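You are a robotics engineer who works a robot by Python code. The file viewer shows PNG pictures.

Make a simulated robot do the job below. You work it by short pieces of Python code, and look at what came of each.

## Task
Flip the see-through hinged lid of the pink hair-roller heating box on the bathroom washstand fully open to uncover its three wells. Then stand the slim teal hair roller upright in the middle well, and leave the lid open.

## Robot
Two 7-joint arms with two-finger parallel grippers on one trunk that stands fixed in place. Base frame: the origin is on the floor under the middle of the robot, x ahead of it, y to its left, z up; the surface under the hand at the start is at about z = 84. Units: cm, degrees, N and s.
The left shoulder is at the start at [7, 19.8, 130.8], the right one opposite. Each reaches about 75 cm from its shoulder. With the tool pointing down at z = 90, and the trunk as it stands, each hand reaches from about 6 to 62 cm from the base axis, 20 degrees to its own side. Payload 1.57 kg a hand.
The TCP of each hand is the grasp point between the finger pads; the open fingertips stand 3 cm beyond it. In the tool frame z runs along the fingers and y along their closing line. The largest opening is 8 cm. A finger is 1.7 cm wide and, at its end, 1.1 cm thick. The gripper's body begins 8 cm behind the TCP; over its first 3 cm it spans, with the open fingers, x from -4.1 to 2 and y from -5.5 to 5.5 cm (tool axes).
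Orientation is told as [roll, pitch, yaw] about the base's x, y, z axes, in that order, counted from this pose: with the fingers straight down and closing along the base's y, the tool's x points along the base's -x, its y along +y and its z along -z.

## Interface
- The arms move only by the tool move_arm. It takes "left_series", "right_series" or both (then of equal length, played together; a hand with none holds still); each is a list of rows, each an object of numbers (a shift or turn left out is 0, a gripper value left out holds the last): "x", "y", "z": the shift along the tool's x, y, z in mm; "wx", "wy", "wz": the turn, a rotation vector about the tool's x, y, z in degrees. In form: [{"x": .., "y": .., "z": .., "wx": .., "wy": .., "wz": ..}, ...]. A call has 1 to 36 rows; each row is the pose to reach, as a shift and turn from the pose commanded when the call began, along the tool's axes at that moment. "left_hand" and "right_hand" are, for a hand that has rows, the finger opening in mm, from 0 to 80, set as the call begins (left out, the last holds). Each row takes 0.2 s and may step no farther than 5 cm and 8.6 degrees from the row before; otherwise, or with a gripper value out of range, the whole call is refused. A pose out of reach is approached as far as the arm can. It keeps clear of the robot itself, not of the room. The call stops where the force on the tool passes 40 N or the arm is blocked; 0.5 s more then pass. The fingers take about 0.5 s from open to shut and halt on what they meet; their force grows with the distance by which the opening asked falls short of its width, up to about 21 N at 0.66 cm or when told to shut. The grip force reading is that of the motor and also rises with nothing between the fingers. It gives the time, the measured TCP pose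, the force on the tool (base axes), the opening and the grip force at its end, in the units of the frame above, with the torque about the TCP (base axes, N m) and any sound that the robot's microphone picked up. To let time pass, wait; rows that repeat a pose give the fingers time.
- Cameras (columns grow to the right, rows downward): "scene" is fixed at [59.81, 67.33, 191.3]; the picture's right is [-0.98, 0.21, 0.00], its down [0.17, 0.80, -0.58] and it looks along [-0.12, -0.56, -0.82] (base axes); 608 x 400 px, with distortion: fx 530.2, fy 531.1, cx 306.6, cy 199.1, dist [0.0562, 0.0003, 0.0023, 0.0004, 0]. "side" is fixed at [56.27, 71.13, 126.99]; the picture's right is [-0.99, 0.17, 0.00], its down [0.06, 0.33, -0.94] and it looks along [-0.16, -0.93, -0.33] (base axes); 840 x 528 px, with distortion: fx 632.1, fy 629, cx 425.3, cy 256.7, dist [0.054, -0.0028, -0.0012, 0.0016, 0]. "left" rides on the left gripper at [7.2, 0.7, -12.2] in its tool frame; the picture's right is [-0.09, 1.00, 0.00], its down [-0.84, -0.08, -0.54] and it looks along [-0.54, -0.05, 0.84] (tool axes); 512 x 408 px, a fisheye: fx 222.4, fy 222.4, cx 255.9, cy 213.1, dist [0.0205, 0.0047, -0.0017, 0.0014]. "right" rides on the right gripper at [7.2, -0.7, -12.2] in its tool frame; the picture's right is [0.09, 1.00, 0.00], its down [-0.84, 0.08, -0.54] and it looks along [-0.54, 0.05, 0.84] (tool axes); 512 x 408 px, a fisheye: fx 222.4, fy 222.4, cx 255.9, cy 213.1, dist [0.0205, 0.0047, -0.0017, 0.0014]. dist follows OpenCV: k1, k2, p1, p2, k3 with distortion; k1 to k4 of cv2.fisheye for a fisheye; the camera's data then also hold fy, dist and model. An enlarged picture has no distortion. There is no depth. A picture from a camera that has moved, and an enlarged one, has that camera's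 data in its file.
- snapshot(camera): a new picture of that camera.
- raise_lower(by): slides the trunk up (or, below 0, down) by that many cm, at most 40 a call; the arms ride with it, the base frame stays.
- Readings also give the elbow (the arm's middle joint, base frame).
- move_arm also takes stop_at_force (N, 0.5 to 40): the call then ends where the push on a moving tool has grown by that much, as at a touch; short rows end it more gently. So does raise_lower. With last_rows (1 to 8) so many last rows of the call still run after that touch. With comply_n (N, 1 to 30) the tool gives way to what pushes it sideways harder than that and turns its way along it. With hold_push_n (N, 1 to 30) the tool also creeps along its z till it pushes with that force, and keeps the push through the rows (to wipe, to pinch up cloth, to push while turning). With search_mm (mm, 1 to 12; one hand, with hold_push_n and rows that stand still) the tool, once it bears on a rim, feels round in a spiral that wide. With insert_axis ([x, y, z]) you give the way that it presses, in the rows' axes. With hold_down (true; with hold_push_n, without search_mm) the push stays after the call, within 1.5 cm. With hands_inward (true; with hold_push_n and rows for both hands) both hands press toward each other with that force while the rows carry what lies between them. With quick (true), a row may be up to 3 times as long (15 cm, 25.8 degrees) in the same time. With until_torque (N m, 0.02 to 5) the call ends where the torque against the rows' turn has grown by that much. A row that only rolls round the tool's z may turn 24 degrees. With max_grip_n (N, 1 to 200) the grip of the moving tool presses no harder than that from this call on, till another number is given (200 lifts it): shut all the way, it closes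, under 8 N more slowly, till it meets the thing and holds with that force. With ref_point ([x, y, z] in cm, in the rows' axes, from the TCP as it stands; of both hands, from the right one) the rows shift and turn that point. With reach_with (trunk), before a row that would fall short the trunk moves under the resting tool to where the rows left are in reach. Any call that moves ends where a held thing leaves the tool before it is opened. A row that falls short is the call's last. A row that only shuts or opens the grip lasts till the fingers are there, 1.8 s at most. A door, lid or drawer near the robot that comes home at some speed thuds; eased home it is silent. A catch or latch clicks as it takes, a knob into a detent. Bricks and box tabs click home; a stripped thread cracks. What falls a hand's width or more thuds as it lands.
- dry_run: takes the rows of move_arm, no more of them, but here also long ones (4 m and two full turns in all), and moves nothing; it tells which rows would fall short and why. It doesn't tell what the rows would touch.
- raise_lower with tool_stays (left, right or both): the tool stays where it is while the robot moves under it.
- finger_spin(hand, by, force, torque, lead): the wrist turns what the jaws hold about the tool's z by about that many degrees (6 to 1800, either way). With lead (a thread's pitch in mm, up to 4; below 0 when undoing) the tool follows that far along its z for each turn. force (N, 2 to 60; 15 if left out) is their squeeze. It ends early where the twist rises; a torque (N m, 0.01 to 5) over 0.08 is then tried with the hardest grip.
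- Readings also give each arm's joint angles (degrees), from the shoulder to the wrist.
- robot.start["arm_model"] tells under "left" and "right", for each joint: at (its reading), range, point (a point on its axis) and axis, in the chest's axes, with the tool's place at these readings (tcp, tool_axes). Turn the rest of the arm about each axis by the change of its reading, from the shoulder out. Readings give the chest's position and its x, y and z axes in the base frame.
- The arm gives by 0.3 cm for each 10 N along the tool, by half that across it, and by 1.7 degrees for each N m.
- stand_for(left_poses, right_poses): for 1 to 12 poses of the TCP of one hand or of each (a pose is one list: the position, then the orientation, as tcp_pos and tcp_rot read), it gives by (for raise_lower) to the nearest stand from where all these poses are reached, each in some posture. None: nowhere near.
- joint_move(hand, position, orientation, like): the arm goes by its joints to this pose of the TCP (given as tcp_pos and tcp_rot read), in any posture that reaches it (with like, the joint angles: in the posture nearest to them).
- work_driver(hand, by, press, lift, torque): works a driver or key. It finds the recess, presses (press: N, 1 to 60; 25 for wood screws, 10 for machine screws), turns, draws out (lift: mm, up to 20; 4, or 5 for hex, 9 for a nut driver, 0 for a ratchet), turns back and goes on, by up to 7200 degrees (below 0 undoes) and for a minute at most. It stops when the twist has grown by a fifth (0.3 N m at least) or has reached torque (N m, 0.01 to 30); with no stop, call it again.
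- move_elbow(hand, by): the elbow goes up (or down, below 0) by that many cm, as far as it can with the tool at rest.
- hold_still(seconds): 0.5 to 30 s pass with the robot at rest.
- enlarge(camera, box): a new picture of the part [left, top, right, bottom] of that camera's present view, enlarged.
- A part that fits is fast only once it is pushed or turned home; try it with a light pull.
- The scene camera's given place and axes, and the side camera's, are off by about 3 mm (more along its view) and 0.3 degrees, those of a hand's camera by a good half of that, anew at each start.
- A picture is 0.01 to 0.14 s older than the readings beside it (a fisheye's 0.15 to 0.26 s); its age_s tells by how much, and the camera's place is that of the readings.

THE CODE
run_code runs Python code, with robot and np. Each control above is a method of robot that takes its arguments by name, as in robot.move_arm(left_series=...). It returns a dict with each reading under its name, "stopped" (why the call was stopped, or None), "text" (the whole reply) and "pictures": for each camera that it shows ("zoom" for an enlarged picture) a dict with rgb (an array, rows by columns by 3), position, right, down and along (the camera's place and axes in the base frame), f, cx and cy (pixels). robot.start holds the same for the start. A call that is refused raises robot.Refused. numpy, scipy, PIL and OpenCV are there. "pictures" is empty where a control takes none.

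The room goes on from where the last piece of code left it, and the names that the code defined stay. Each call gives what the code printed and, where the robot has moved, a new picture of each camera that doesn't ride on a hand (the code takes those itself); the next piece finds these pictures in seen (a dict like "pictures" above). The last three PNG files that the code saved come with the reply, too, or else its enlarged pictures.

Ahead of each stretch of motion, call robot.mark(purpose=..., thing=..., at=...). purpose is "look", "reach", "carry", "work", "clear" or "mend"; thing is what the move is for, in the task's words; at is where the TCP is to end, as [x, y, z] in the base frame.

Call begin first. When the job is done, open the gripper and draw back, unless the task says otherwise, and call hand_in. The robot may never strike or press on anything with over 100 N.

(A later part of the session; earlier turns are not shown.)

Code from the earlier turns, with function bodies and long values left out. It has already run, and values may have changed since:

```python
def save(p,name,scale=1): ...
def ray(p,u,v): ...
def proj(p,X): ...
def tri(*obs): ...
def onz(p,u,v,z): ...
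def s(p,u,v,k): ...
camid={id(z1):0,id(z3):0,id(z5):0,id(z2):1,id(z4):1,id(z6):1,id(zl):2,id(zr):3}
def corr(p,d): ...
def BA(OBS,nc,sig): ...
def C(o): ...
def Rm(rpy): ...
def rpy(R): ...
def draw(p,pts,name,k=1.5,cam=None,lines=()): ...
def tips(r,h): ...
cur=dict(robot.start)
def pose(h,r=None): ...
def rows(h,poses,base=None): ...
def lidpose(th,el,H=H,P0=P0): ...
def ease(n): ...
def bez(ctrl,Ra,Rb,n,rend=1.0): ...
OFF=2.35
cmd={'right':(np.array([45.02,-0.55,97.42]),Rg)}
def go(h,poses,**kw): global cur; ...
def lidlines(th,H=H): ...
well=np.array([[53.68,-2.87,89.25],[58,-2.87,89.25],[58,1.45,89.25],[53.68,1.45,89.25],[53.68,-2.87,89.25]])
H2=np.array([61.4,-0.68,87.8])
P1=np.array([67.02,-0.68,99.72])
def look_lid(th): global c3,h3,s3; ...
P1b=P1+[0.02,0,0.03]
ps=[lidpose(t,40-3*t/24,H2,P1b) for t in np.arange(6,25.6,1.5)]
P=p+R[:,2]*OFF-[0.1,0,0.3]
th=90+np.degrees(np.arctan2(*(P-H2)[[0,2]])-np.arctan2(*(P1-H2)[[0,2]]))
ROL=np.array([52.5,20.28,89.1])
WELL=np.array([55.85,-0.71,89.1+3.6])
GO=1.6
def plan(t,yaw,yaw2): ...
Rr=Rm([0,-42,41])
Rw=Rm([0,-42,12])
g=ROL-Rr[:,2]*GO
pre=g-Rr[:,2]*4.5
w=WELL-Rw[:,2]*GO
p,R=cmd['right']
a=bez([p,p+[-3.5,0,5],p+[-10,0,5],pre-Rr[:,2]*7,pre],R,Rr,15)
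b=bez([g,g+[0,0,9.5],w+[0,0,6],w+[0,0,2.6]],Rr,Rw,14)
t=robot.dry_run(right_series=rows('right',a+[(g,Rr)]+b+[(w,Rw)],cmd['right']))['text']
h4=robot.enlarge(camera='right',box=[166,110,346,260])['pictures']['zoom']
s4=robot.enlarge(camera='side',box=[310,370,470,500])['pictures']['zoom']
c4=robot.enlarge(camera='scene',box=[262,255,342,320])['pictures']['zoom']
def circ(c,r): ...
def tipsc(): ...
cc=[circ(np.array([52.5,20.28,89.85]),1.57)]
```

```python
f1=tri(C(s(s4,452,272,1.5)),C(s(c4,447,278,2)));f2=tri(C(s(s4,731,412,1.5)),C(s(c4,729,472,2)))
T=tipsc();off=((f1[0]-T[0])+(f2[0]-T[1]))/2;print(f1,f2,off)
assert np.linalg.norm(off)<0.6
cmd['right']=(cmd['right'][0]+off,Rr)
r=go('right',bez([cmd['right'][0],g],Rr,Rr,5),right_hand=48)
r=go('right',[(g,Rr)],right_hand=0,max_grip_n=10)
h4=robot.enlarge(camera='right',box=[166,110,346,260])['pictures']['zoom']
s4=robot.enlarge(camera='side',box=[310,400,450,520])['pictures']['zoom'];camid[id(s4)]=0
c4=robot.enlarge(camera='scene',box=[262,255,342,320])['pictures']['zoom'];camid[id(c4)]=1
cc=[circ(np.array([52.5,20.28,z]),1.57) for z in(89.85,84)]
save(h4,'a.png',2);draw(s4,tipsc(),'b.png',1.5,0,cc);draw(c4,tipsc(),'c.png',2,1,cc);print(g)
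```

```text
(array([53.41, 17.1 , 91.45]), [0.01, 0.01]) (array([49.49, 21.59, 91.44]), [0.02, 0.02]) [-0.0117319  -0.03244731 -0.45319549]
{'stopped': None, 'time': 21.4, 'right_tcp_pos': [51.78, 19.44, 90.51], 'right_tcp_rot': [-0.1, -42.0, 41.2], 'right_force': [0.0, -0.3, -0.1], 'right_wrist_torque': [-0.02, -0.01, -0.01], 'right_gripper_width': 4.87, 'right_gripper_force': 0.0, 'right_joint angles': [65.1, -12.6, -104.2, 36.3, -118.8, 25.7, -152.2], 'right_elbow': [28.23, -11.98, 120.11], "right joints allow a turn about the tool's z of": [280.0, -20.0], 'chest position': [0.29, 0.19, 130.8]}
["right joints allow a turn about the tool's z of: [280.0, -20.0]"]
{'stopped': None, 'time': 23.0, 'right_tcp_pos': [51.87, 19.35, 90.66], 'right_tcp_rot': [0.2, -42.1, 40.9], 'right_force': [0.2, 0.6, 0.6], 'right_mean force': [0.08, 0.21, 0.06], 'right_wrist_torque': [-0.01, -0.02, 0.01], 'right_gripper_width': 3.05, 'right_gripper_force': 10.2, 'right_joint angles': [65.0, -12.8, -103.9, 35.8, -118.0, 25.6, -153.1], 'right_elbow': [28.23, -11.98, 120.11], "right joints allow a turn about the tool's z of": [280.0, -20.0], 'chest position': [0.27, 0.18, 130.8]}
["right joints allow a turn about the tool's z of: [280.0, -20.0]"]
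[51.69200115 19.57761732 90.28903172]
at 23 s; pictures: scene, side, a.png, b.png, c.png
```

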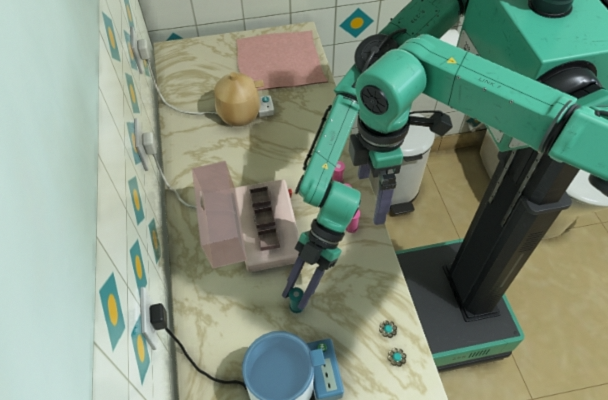

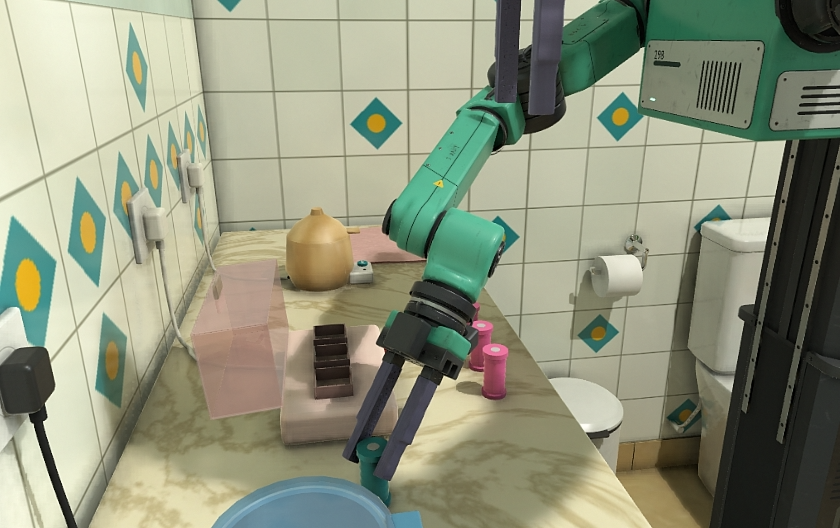

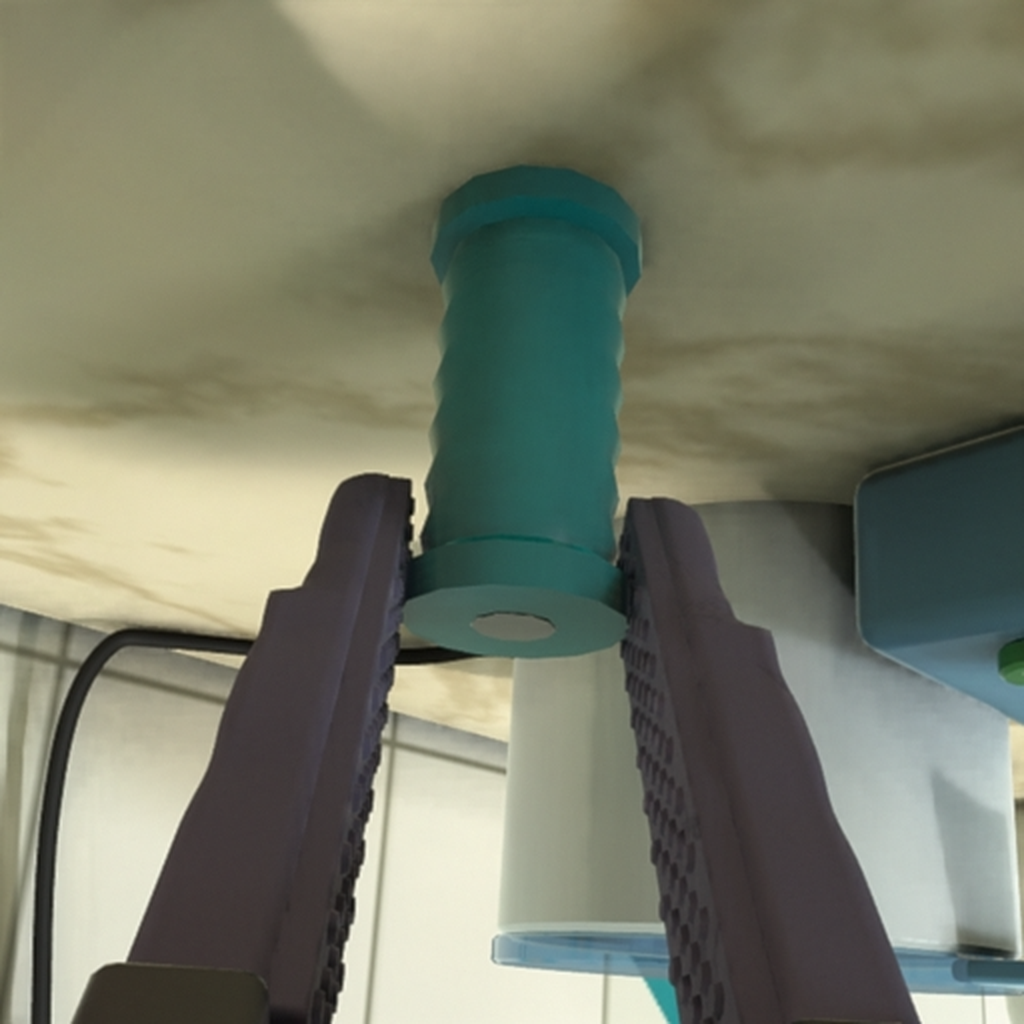

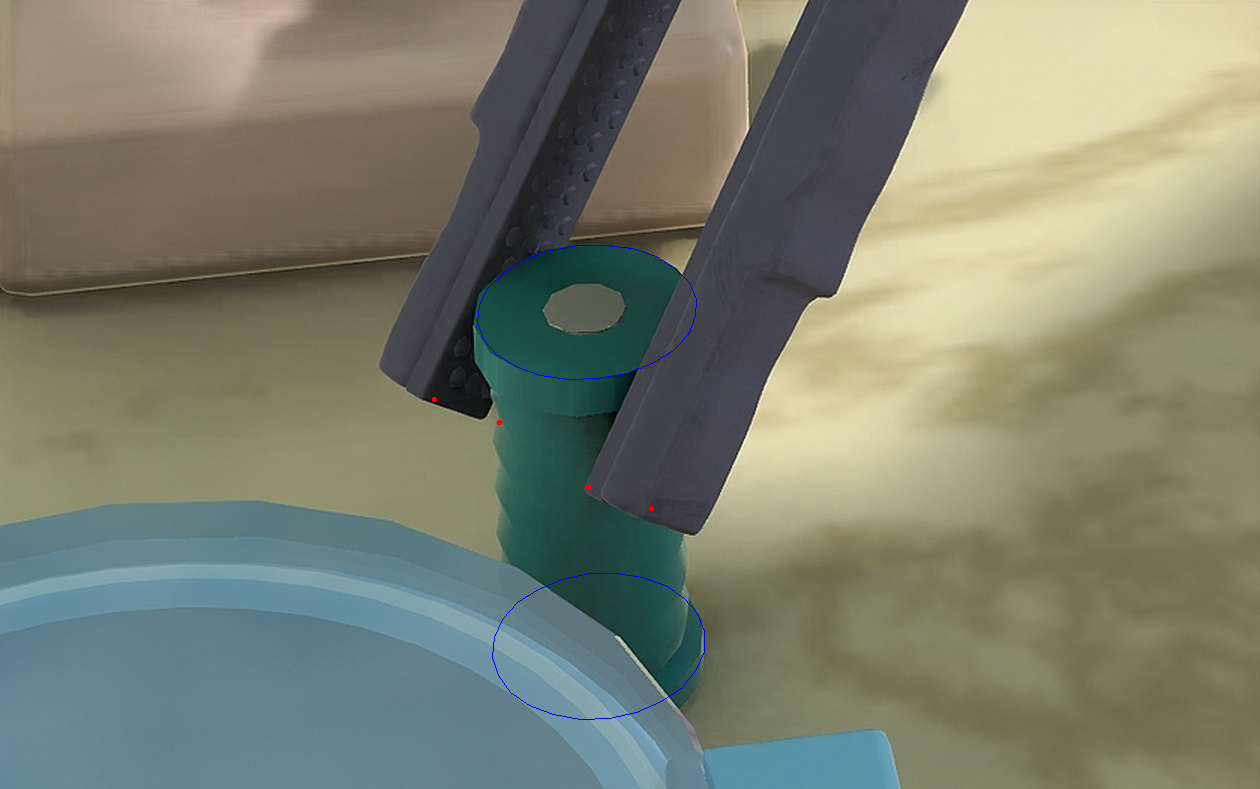

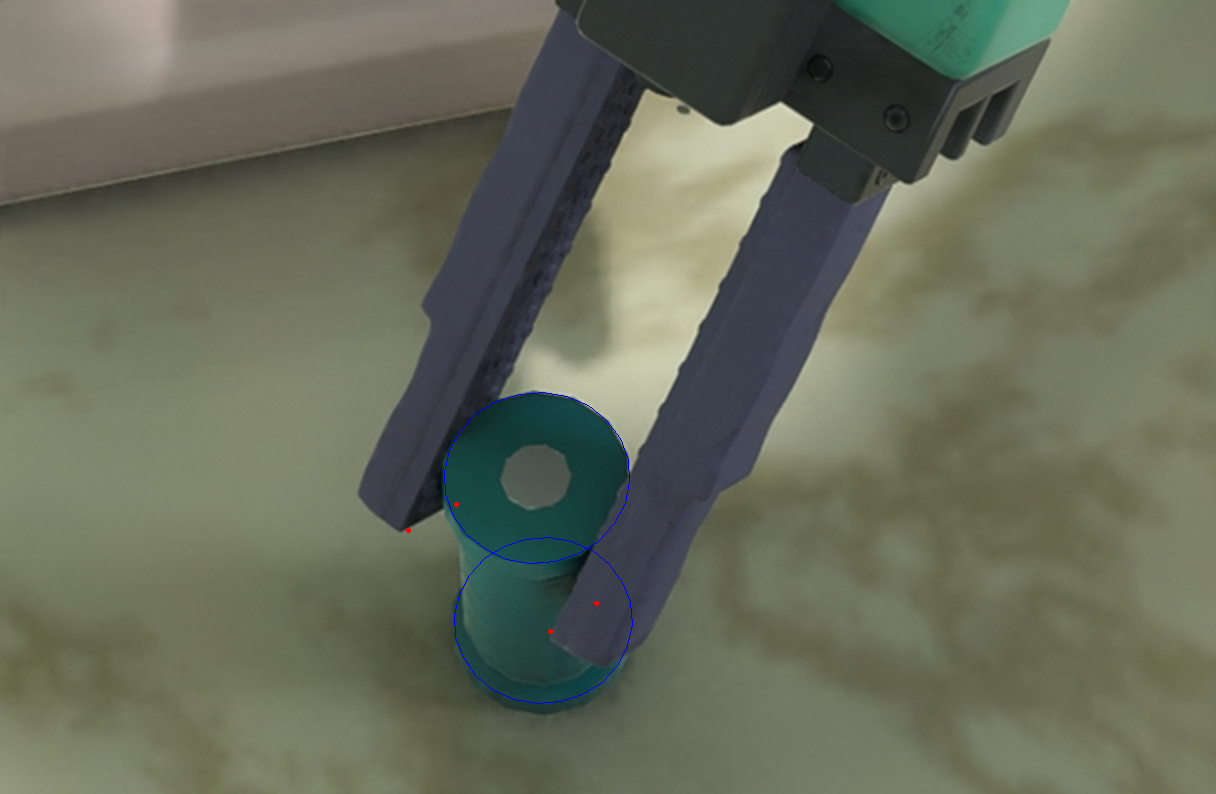

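```python
WELL=np.array([55.85,-0.71,89.1+4.0]);w=WELL-Rw[:,2]*GO
b=bez([g,g+[0,0,10],w+[0,0,6],w+[0,0,2.6]],Rr,Rw,15)
robot.mark(purpose='carry',thing='slim teal hair roller',at=[float(v) for v in w])
r=go('right',b)
def look_well(zb):
    global h5,s5,c5
    h5=robot.enlarge(camera='right',box=[166,90,346,250])['pictures']['zoom']
    s5=robot.enlarge(camera='side',box=[265,275,405,400])['pictures']['zoom'];camid[id(s5)]=0
    c5=robot.enlarge(camera='scene',box=[225,175,305,245])['pictures']['zoom'];camid[id(c5)]=1
    cc=[circ(np.array([55.85,-0.71,z]),1.57) for z in(zb,zb+6.2)]+[well]
    save(h5,'a.png',2);draw(s5,[],'b.png',1.5,0,cc);draw(c5,[],'c.png',2,1,cc)
look_well(87.65+2.6)
```

```text
{'stopped': None, 'time': 26.9, 'right_tcp_pos': [54.76, -0.96, 97.32], 'right_tcp_rot': [0.1, -41.7, 11.9], 'right_force': [0.2, 0.1, -0.3], 'right_wrist_torque': [0.01, 0.03, -0.02], 'right_gripper_width': 3.04, 'right_gripper_force': 11.0, 'right_joint angles': [83.4, 22.7, -108.0, 84.4, -138.2, 49.0, -104.8], 'right_elbow': [30.7, -26.92, 127.19], "right joints allow a turn about the tool's z of": [310.0, -100.0], 'chest position': [0.29, 0.09, 130.76]}
["right joints allow a turn about the tool's z of: [310.0, -100.0]"]
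at 27 s; pictures: scene, side, a.png, b.png, c.png
```

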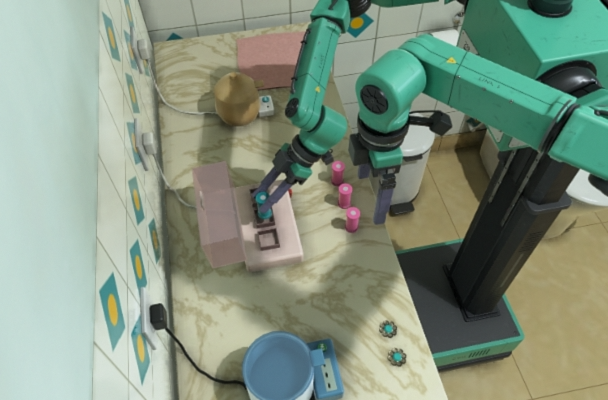

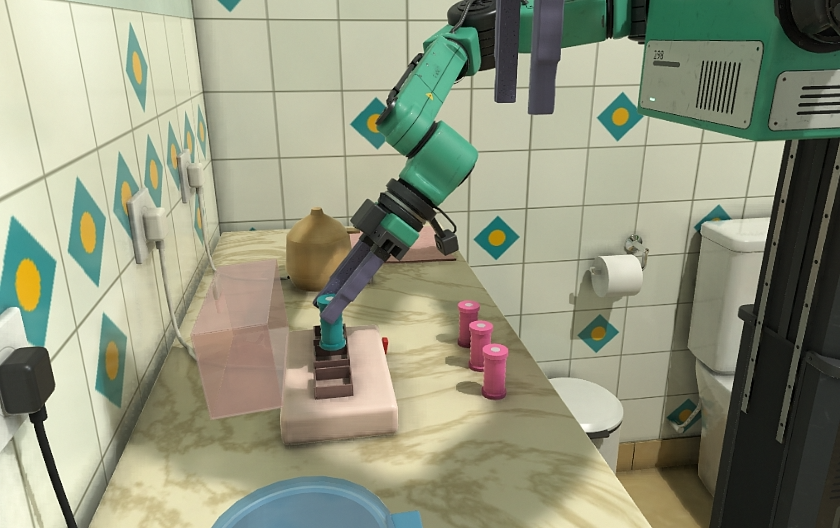

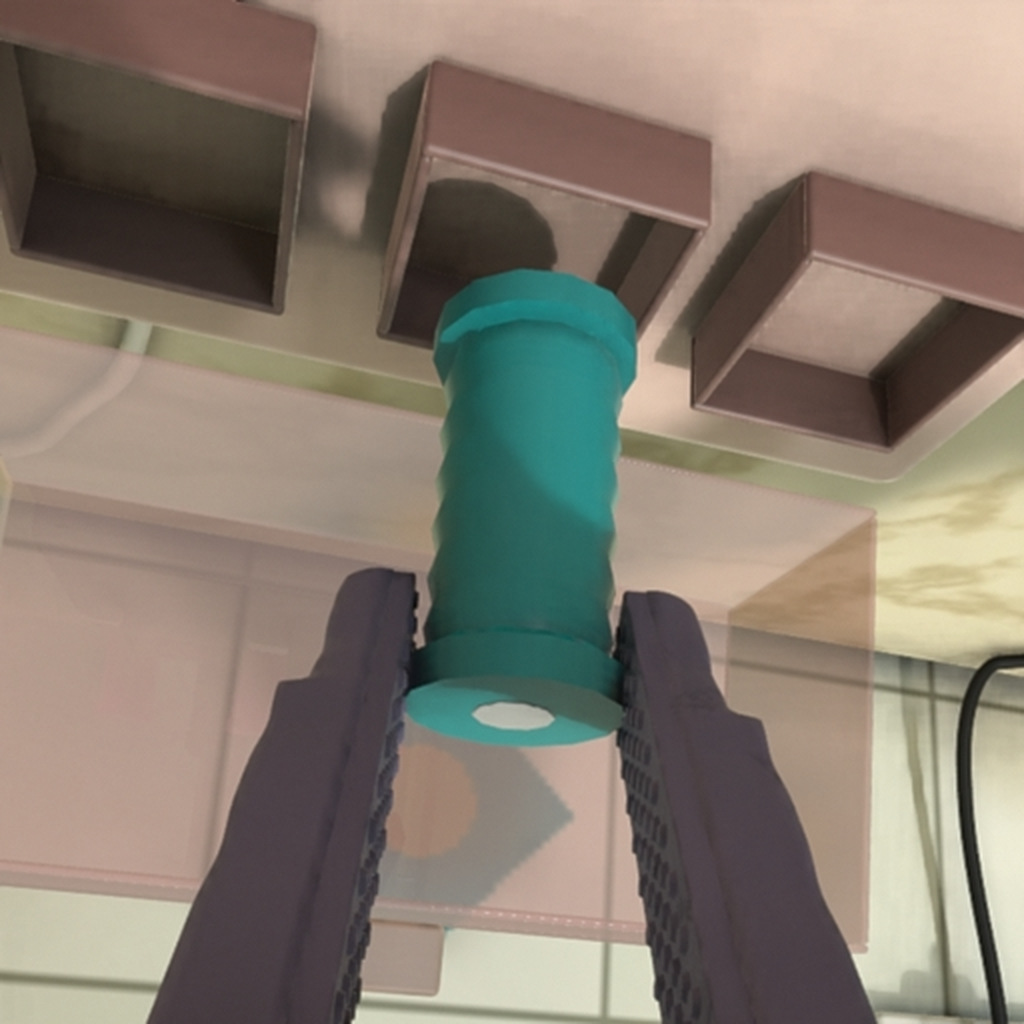

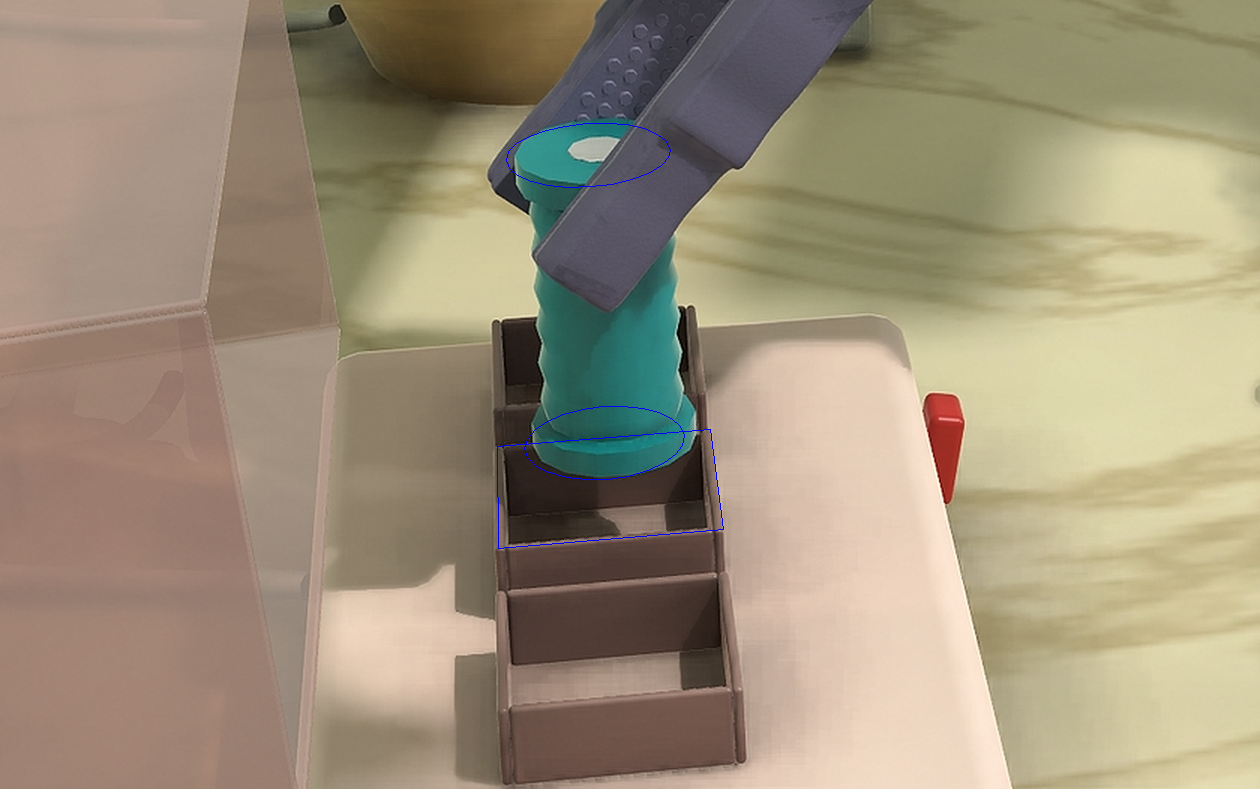

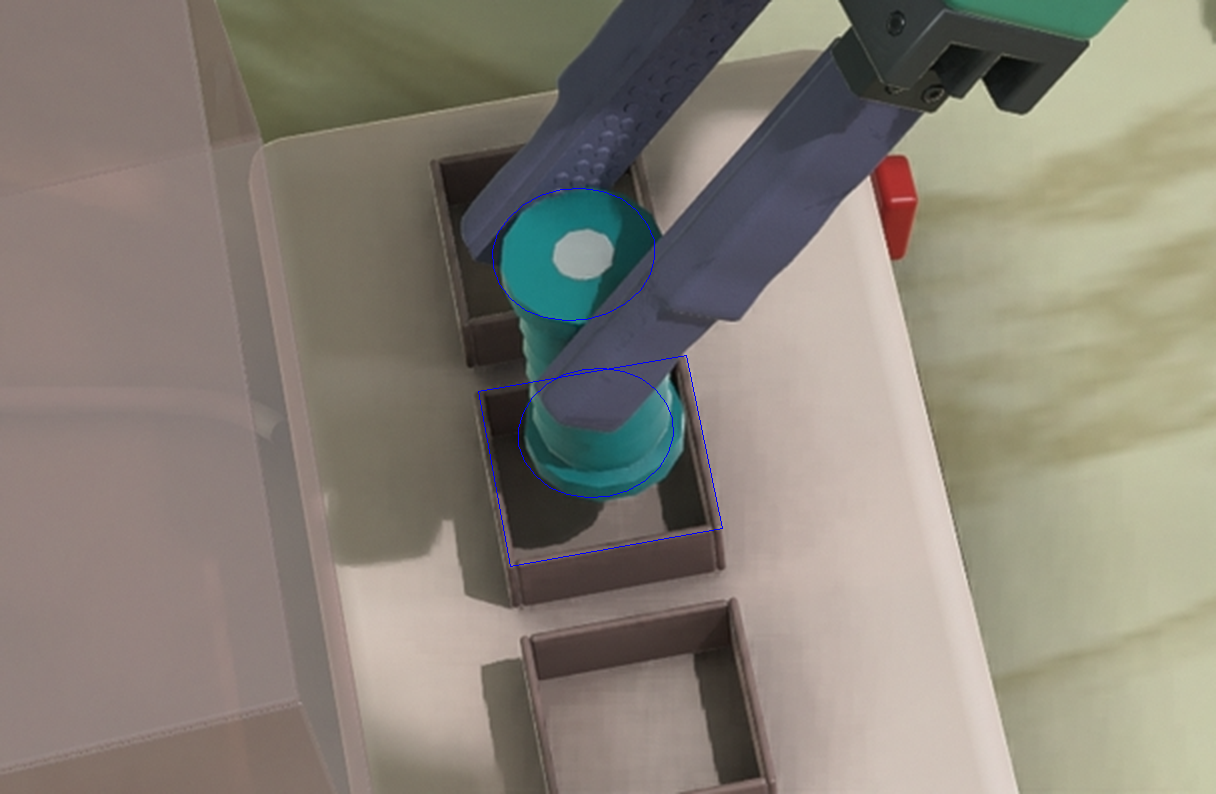

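```python
p=cmd['right'][0];dxy=np.array([0.18,-0.08,0])
ps=[(p+dxy*min(1,d/0.7)-[0,0,d],Rw) for d in(0.35,0.8,1.25,1.7,2.05,2.3,2.5,2.65,2.78,2.9,3.0,3.1)]
r=go('right',ps,stop_at_force=2.5)
look_well(87.65)
```

```text
{'stopped': "stopped in row 10 (right hand): the force on the tool changed by as much as was asked; the commanded pose now lies on the row's line, as far along as the tool got", 'time': 29.5, 'right_tcp_pos': [55.03, -0.95, 94.58], 'right_tcp_rot': [0.1, -41.7, 11.9], 'right_force': [0.3, -0.2, 0.6], 'right_wrist_torque': [0.03, 0.0, -0.02], 'right_gripper_width': 3.04, 'right_gripper_force': 10.2, 'right_joint angles': [80.1, 20.8, -108.8, 80.3, -141.0, 46.4, -103.6], 'right_elbow': [30.62, -26.37, 125.95], "right joints allow a turn about the tool's z of": [310.0, -100.0], 'chest position': [0.28, 0.1, 130.76]}
["right joints allow a turn about the tool's z of: [310.0, -100.0]", "stopped in row 10 (right hand): the force on the tool changed by as much as was asked; the commanded pose now lies on the row's line, as far along as the tool got"]
at 30 s; pictures: scene, side, a.png, b.png, c.png
```

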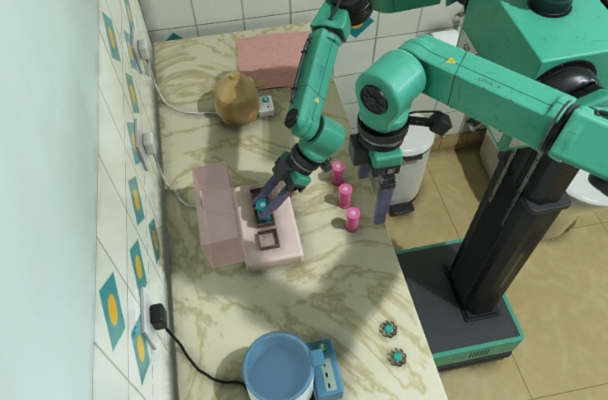

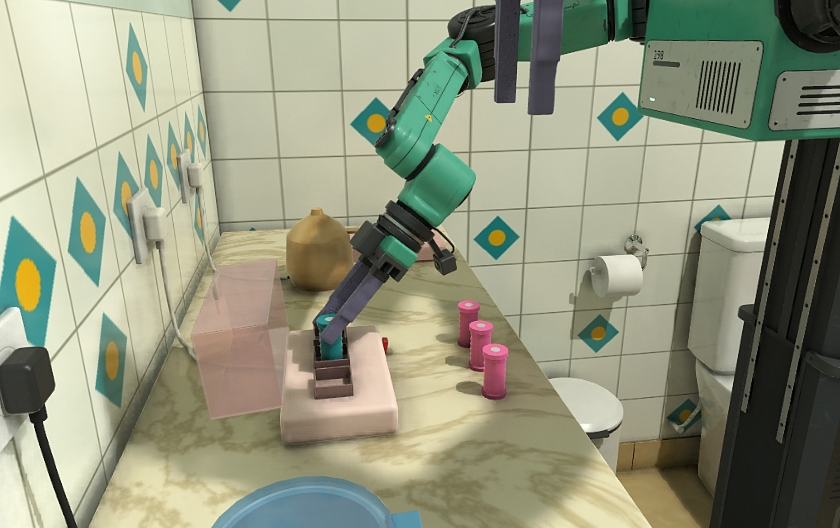

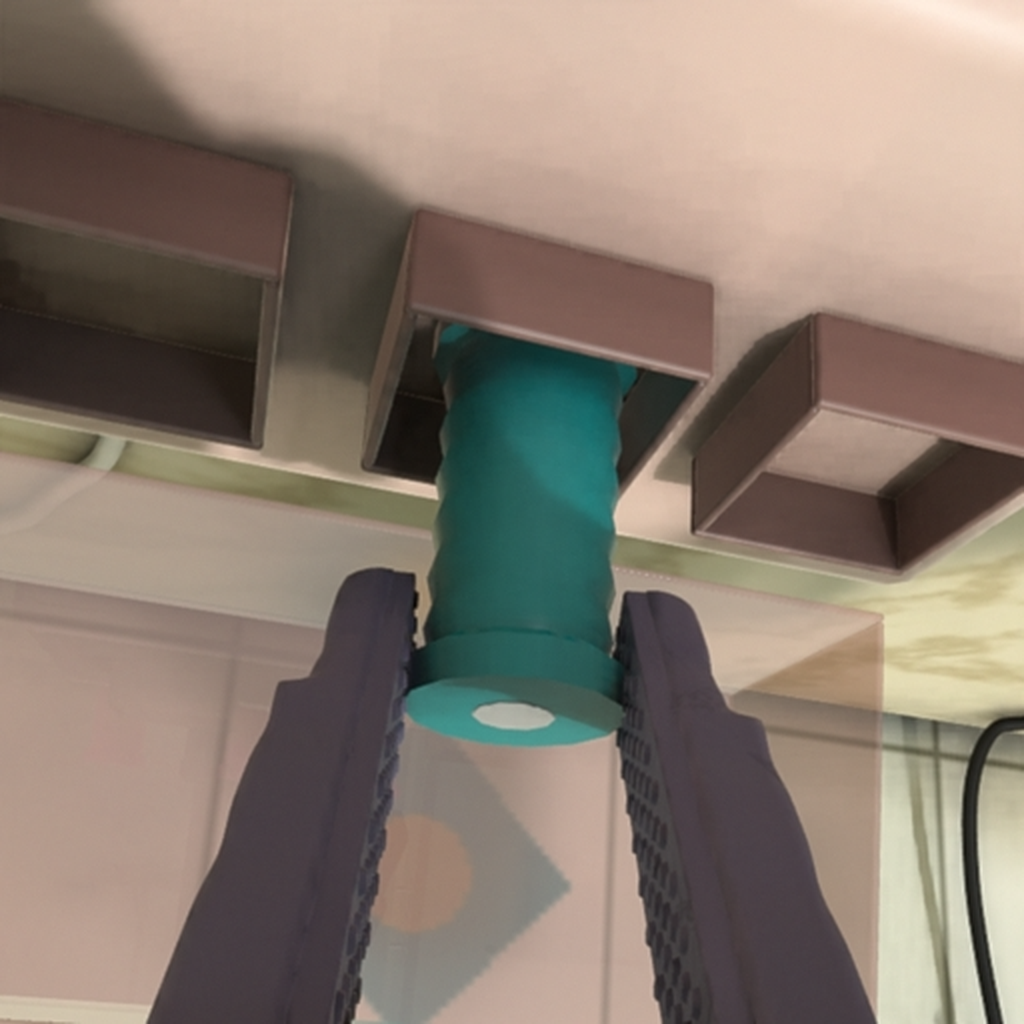

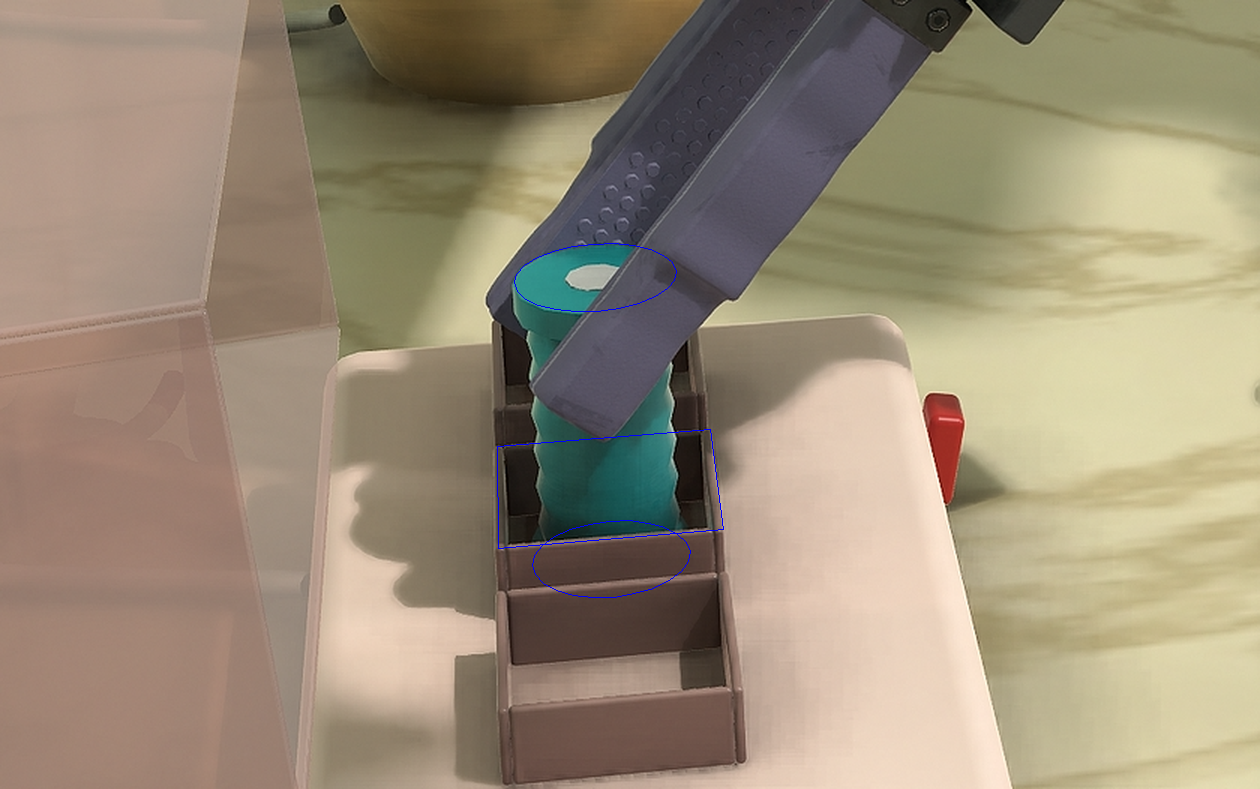

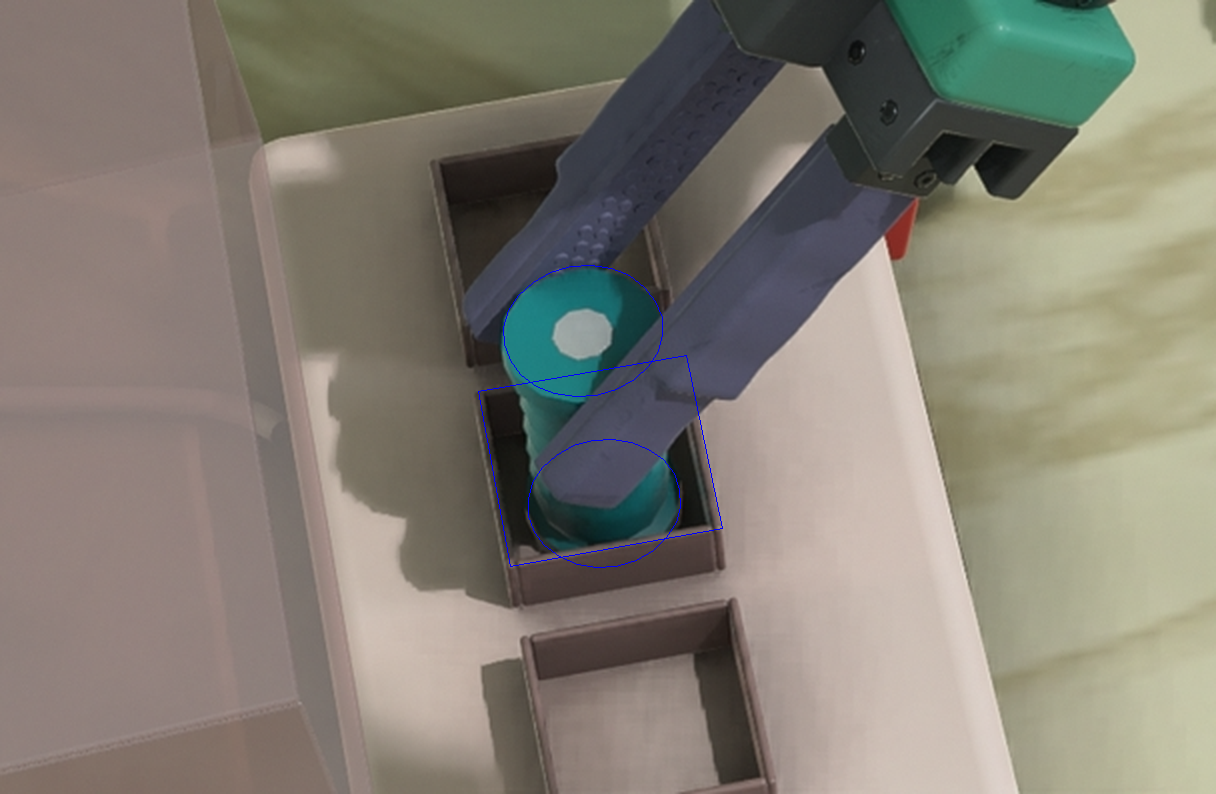

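```python
p,R=cmd['right'];end=np.array([44.5,-7,110.])
path=bez([p,p-R[:,2]*12,end],R,R,10)
t=robot.dry_run(right_series=rows('right',path,cmd['right']))['text'];print(t);assert t.startswith('every')
robot.mark(purpose='clear',thing='slim teal hair roller',at=[float(v) for v in end])
r=go('right',[(p,R)],right_hand=70)
r=go('right',path)
s6=robot.enlarge(camera='side',box=[180,250,520,460])['pictures']['zoom']
c6=robot.enlarge(camera='scene',box=[180,150,370,280])['pictures']['zoom']
save(s6,'a.png',1.5);save(c6,'b.png',2)
```

```text
every row is in reach
{'stopped': None, 'time': 30.2, 'right_tcp_pos': [55.03, -0.97, 94.6], 'right_tcp_rot': [0.1, -41.6, 11.9], 'right_force': [-0.3, 0.3, 0.7], 'right_mean force': [0.26, 0.43, 0.06], 'right_wrist_torque': [-0.01, 0.02, 0.0], 'right_gripper_width': 7.02, 'right_gripper_force': 0.0, 'right_joint angles': [80.1, 20.8, -108.8, 80.2, -140.9, 46.4, -103.8], 'right_elbow': [30.62, -26.37, 125.95], "right joints allow a turn about the tool's z of": [310.0, -100.0], 'chest position': [0.28, 0.1, 130.76]}
["right joints allow a turn about the tool's z of: [310.0, -100.0]"]
{'stopped': None, 'time': 32.7, 'right_tcp_pos': [44.32, -7.28, 110.04], 'right_tcp_rot': [0.1, -41.7, 11.9], 'right_force': [0.2, -0.3, -0.4], 'right_wrist_torque': [-0.01, -0.01, 0.0], 'right_gripper_width': 7.02, 'right_gripper_force': 0.1, 'right_joint angles': [101.8, 50.1, -104.6, 126.3, -128.0, 65.5, -104.6], 'right_elbow': [24.71, -37.22, 133.63], "right joints allow a turn about the tool's z of": [330.0, -100.0], 'chest position': [0.39, 0.08, 130.72]}
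["right joints allow a turn about the tool's z of: [330.0, -100.0]"]
at 33 s; pictures: scene, side, a.png, b.png
```

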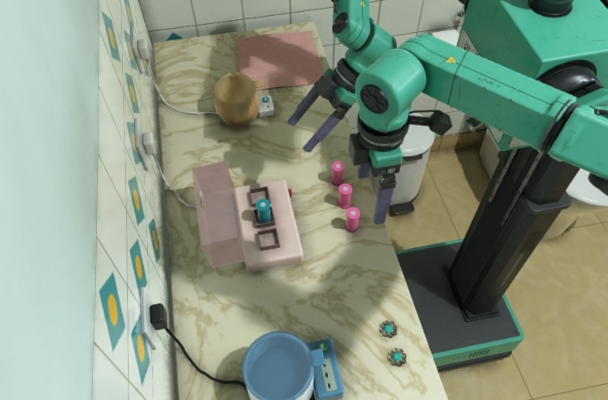

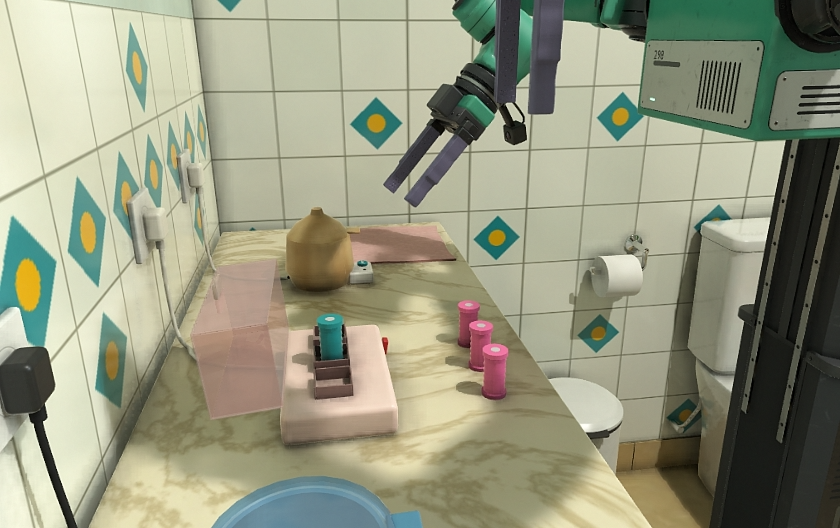

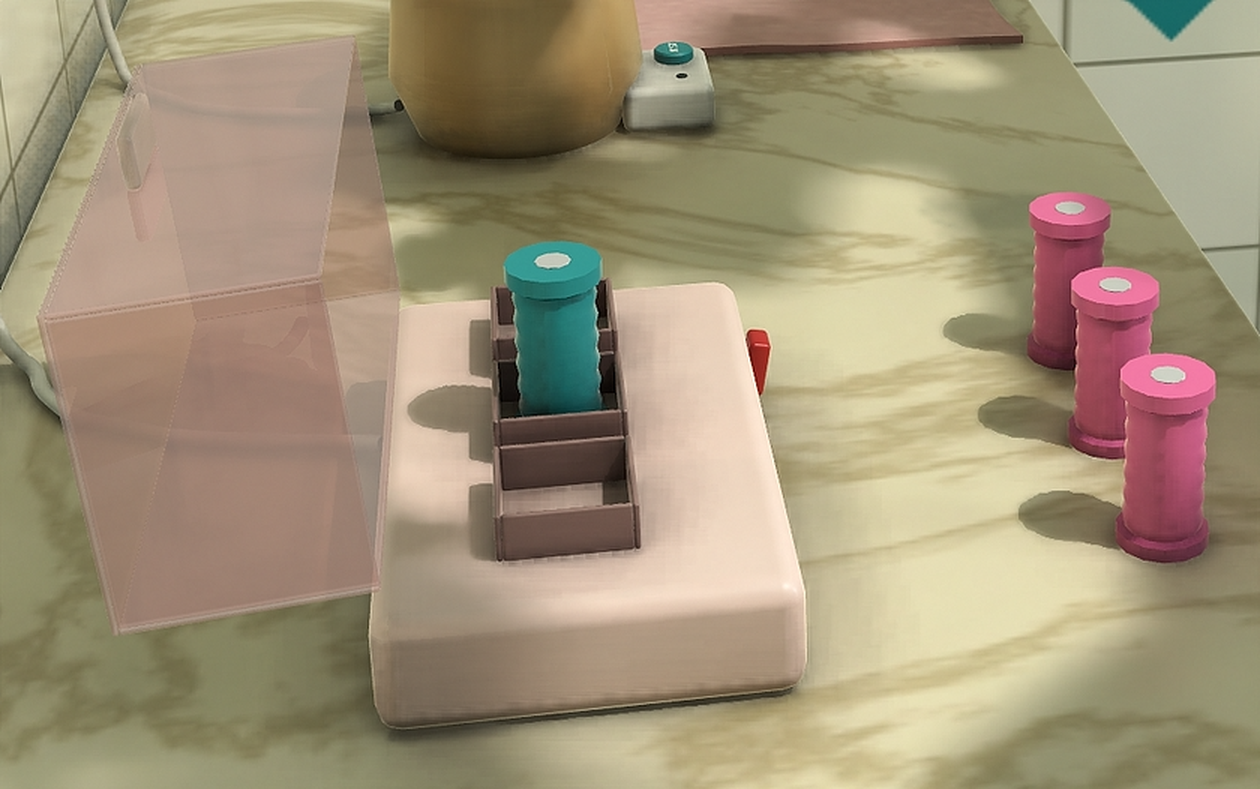

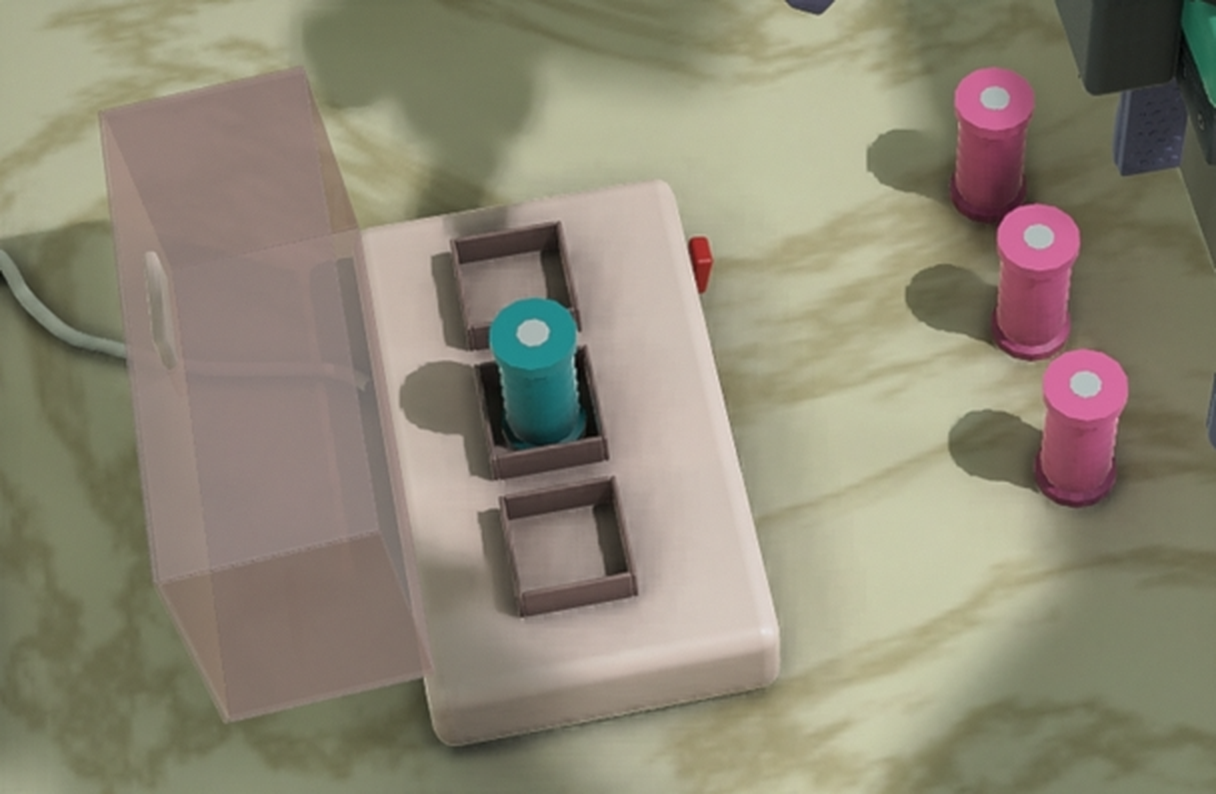

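Request:
hand_in()

```text
Handed in.
```

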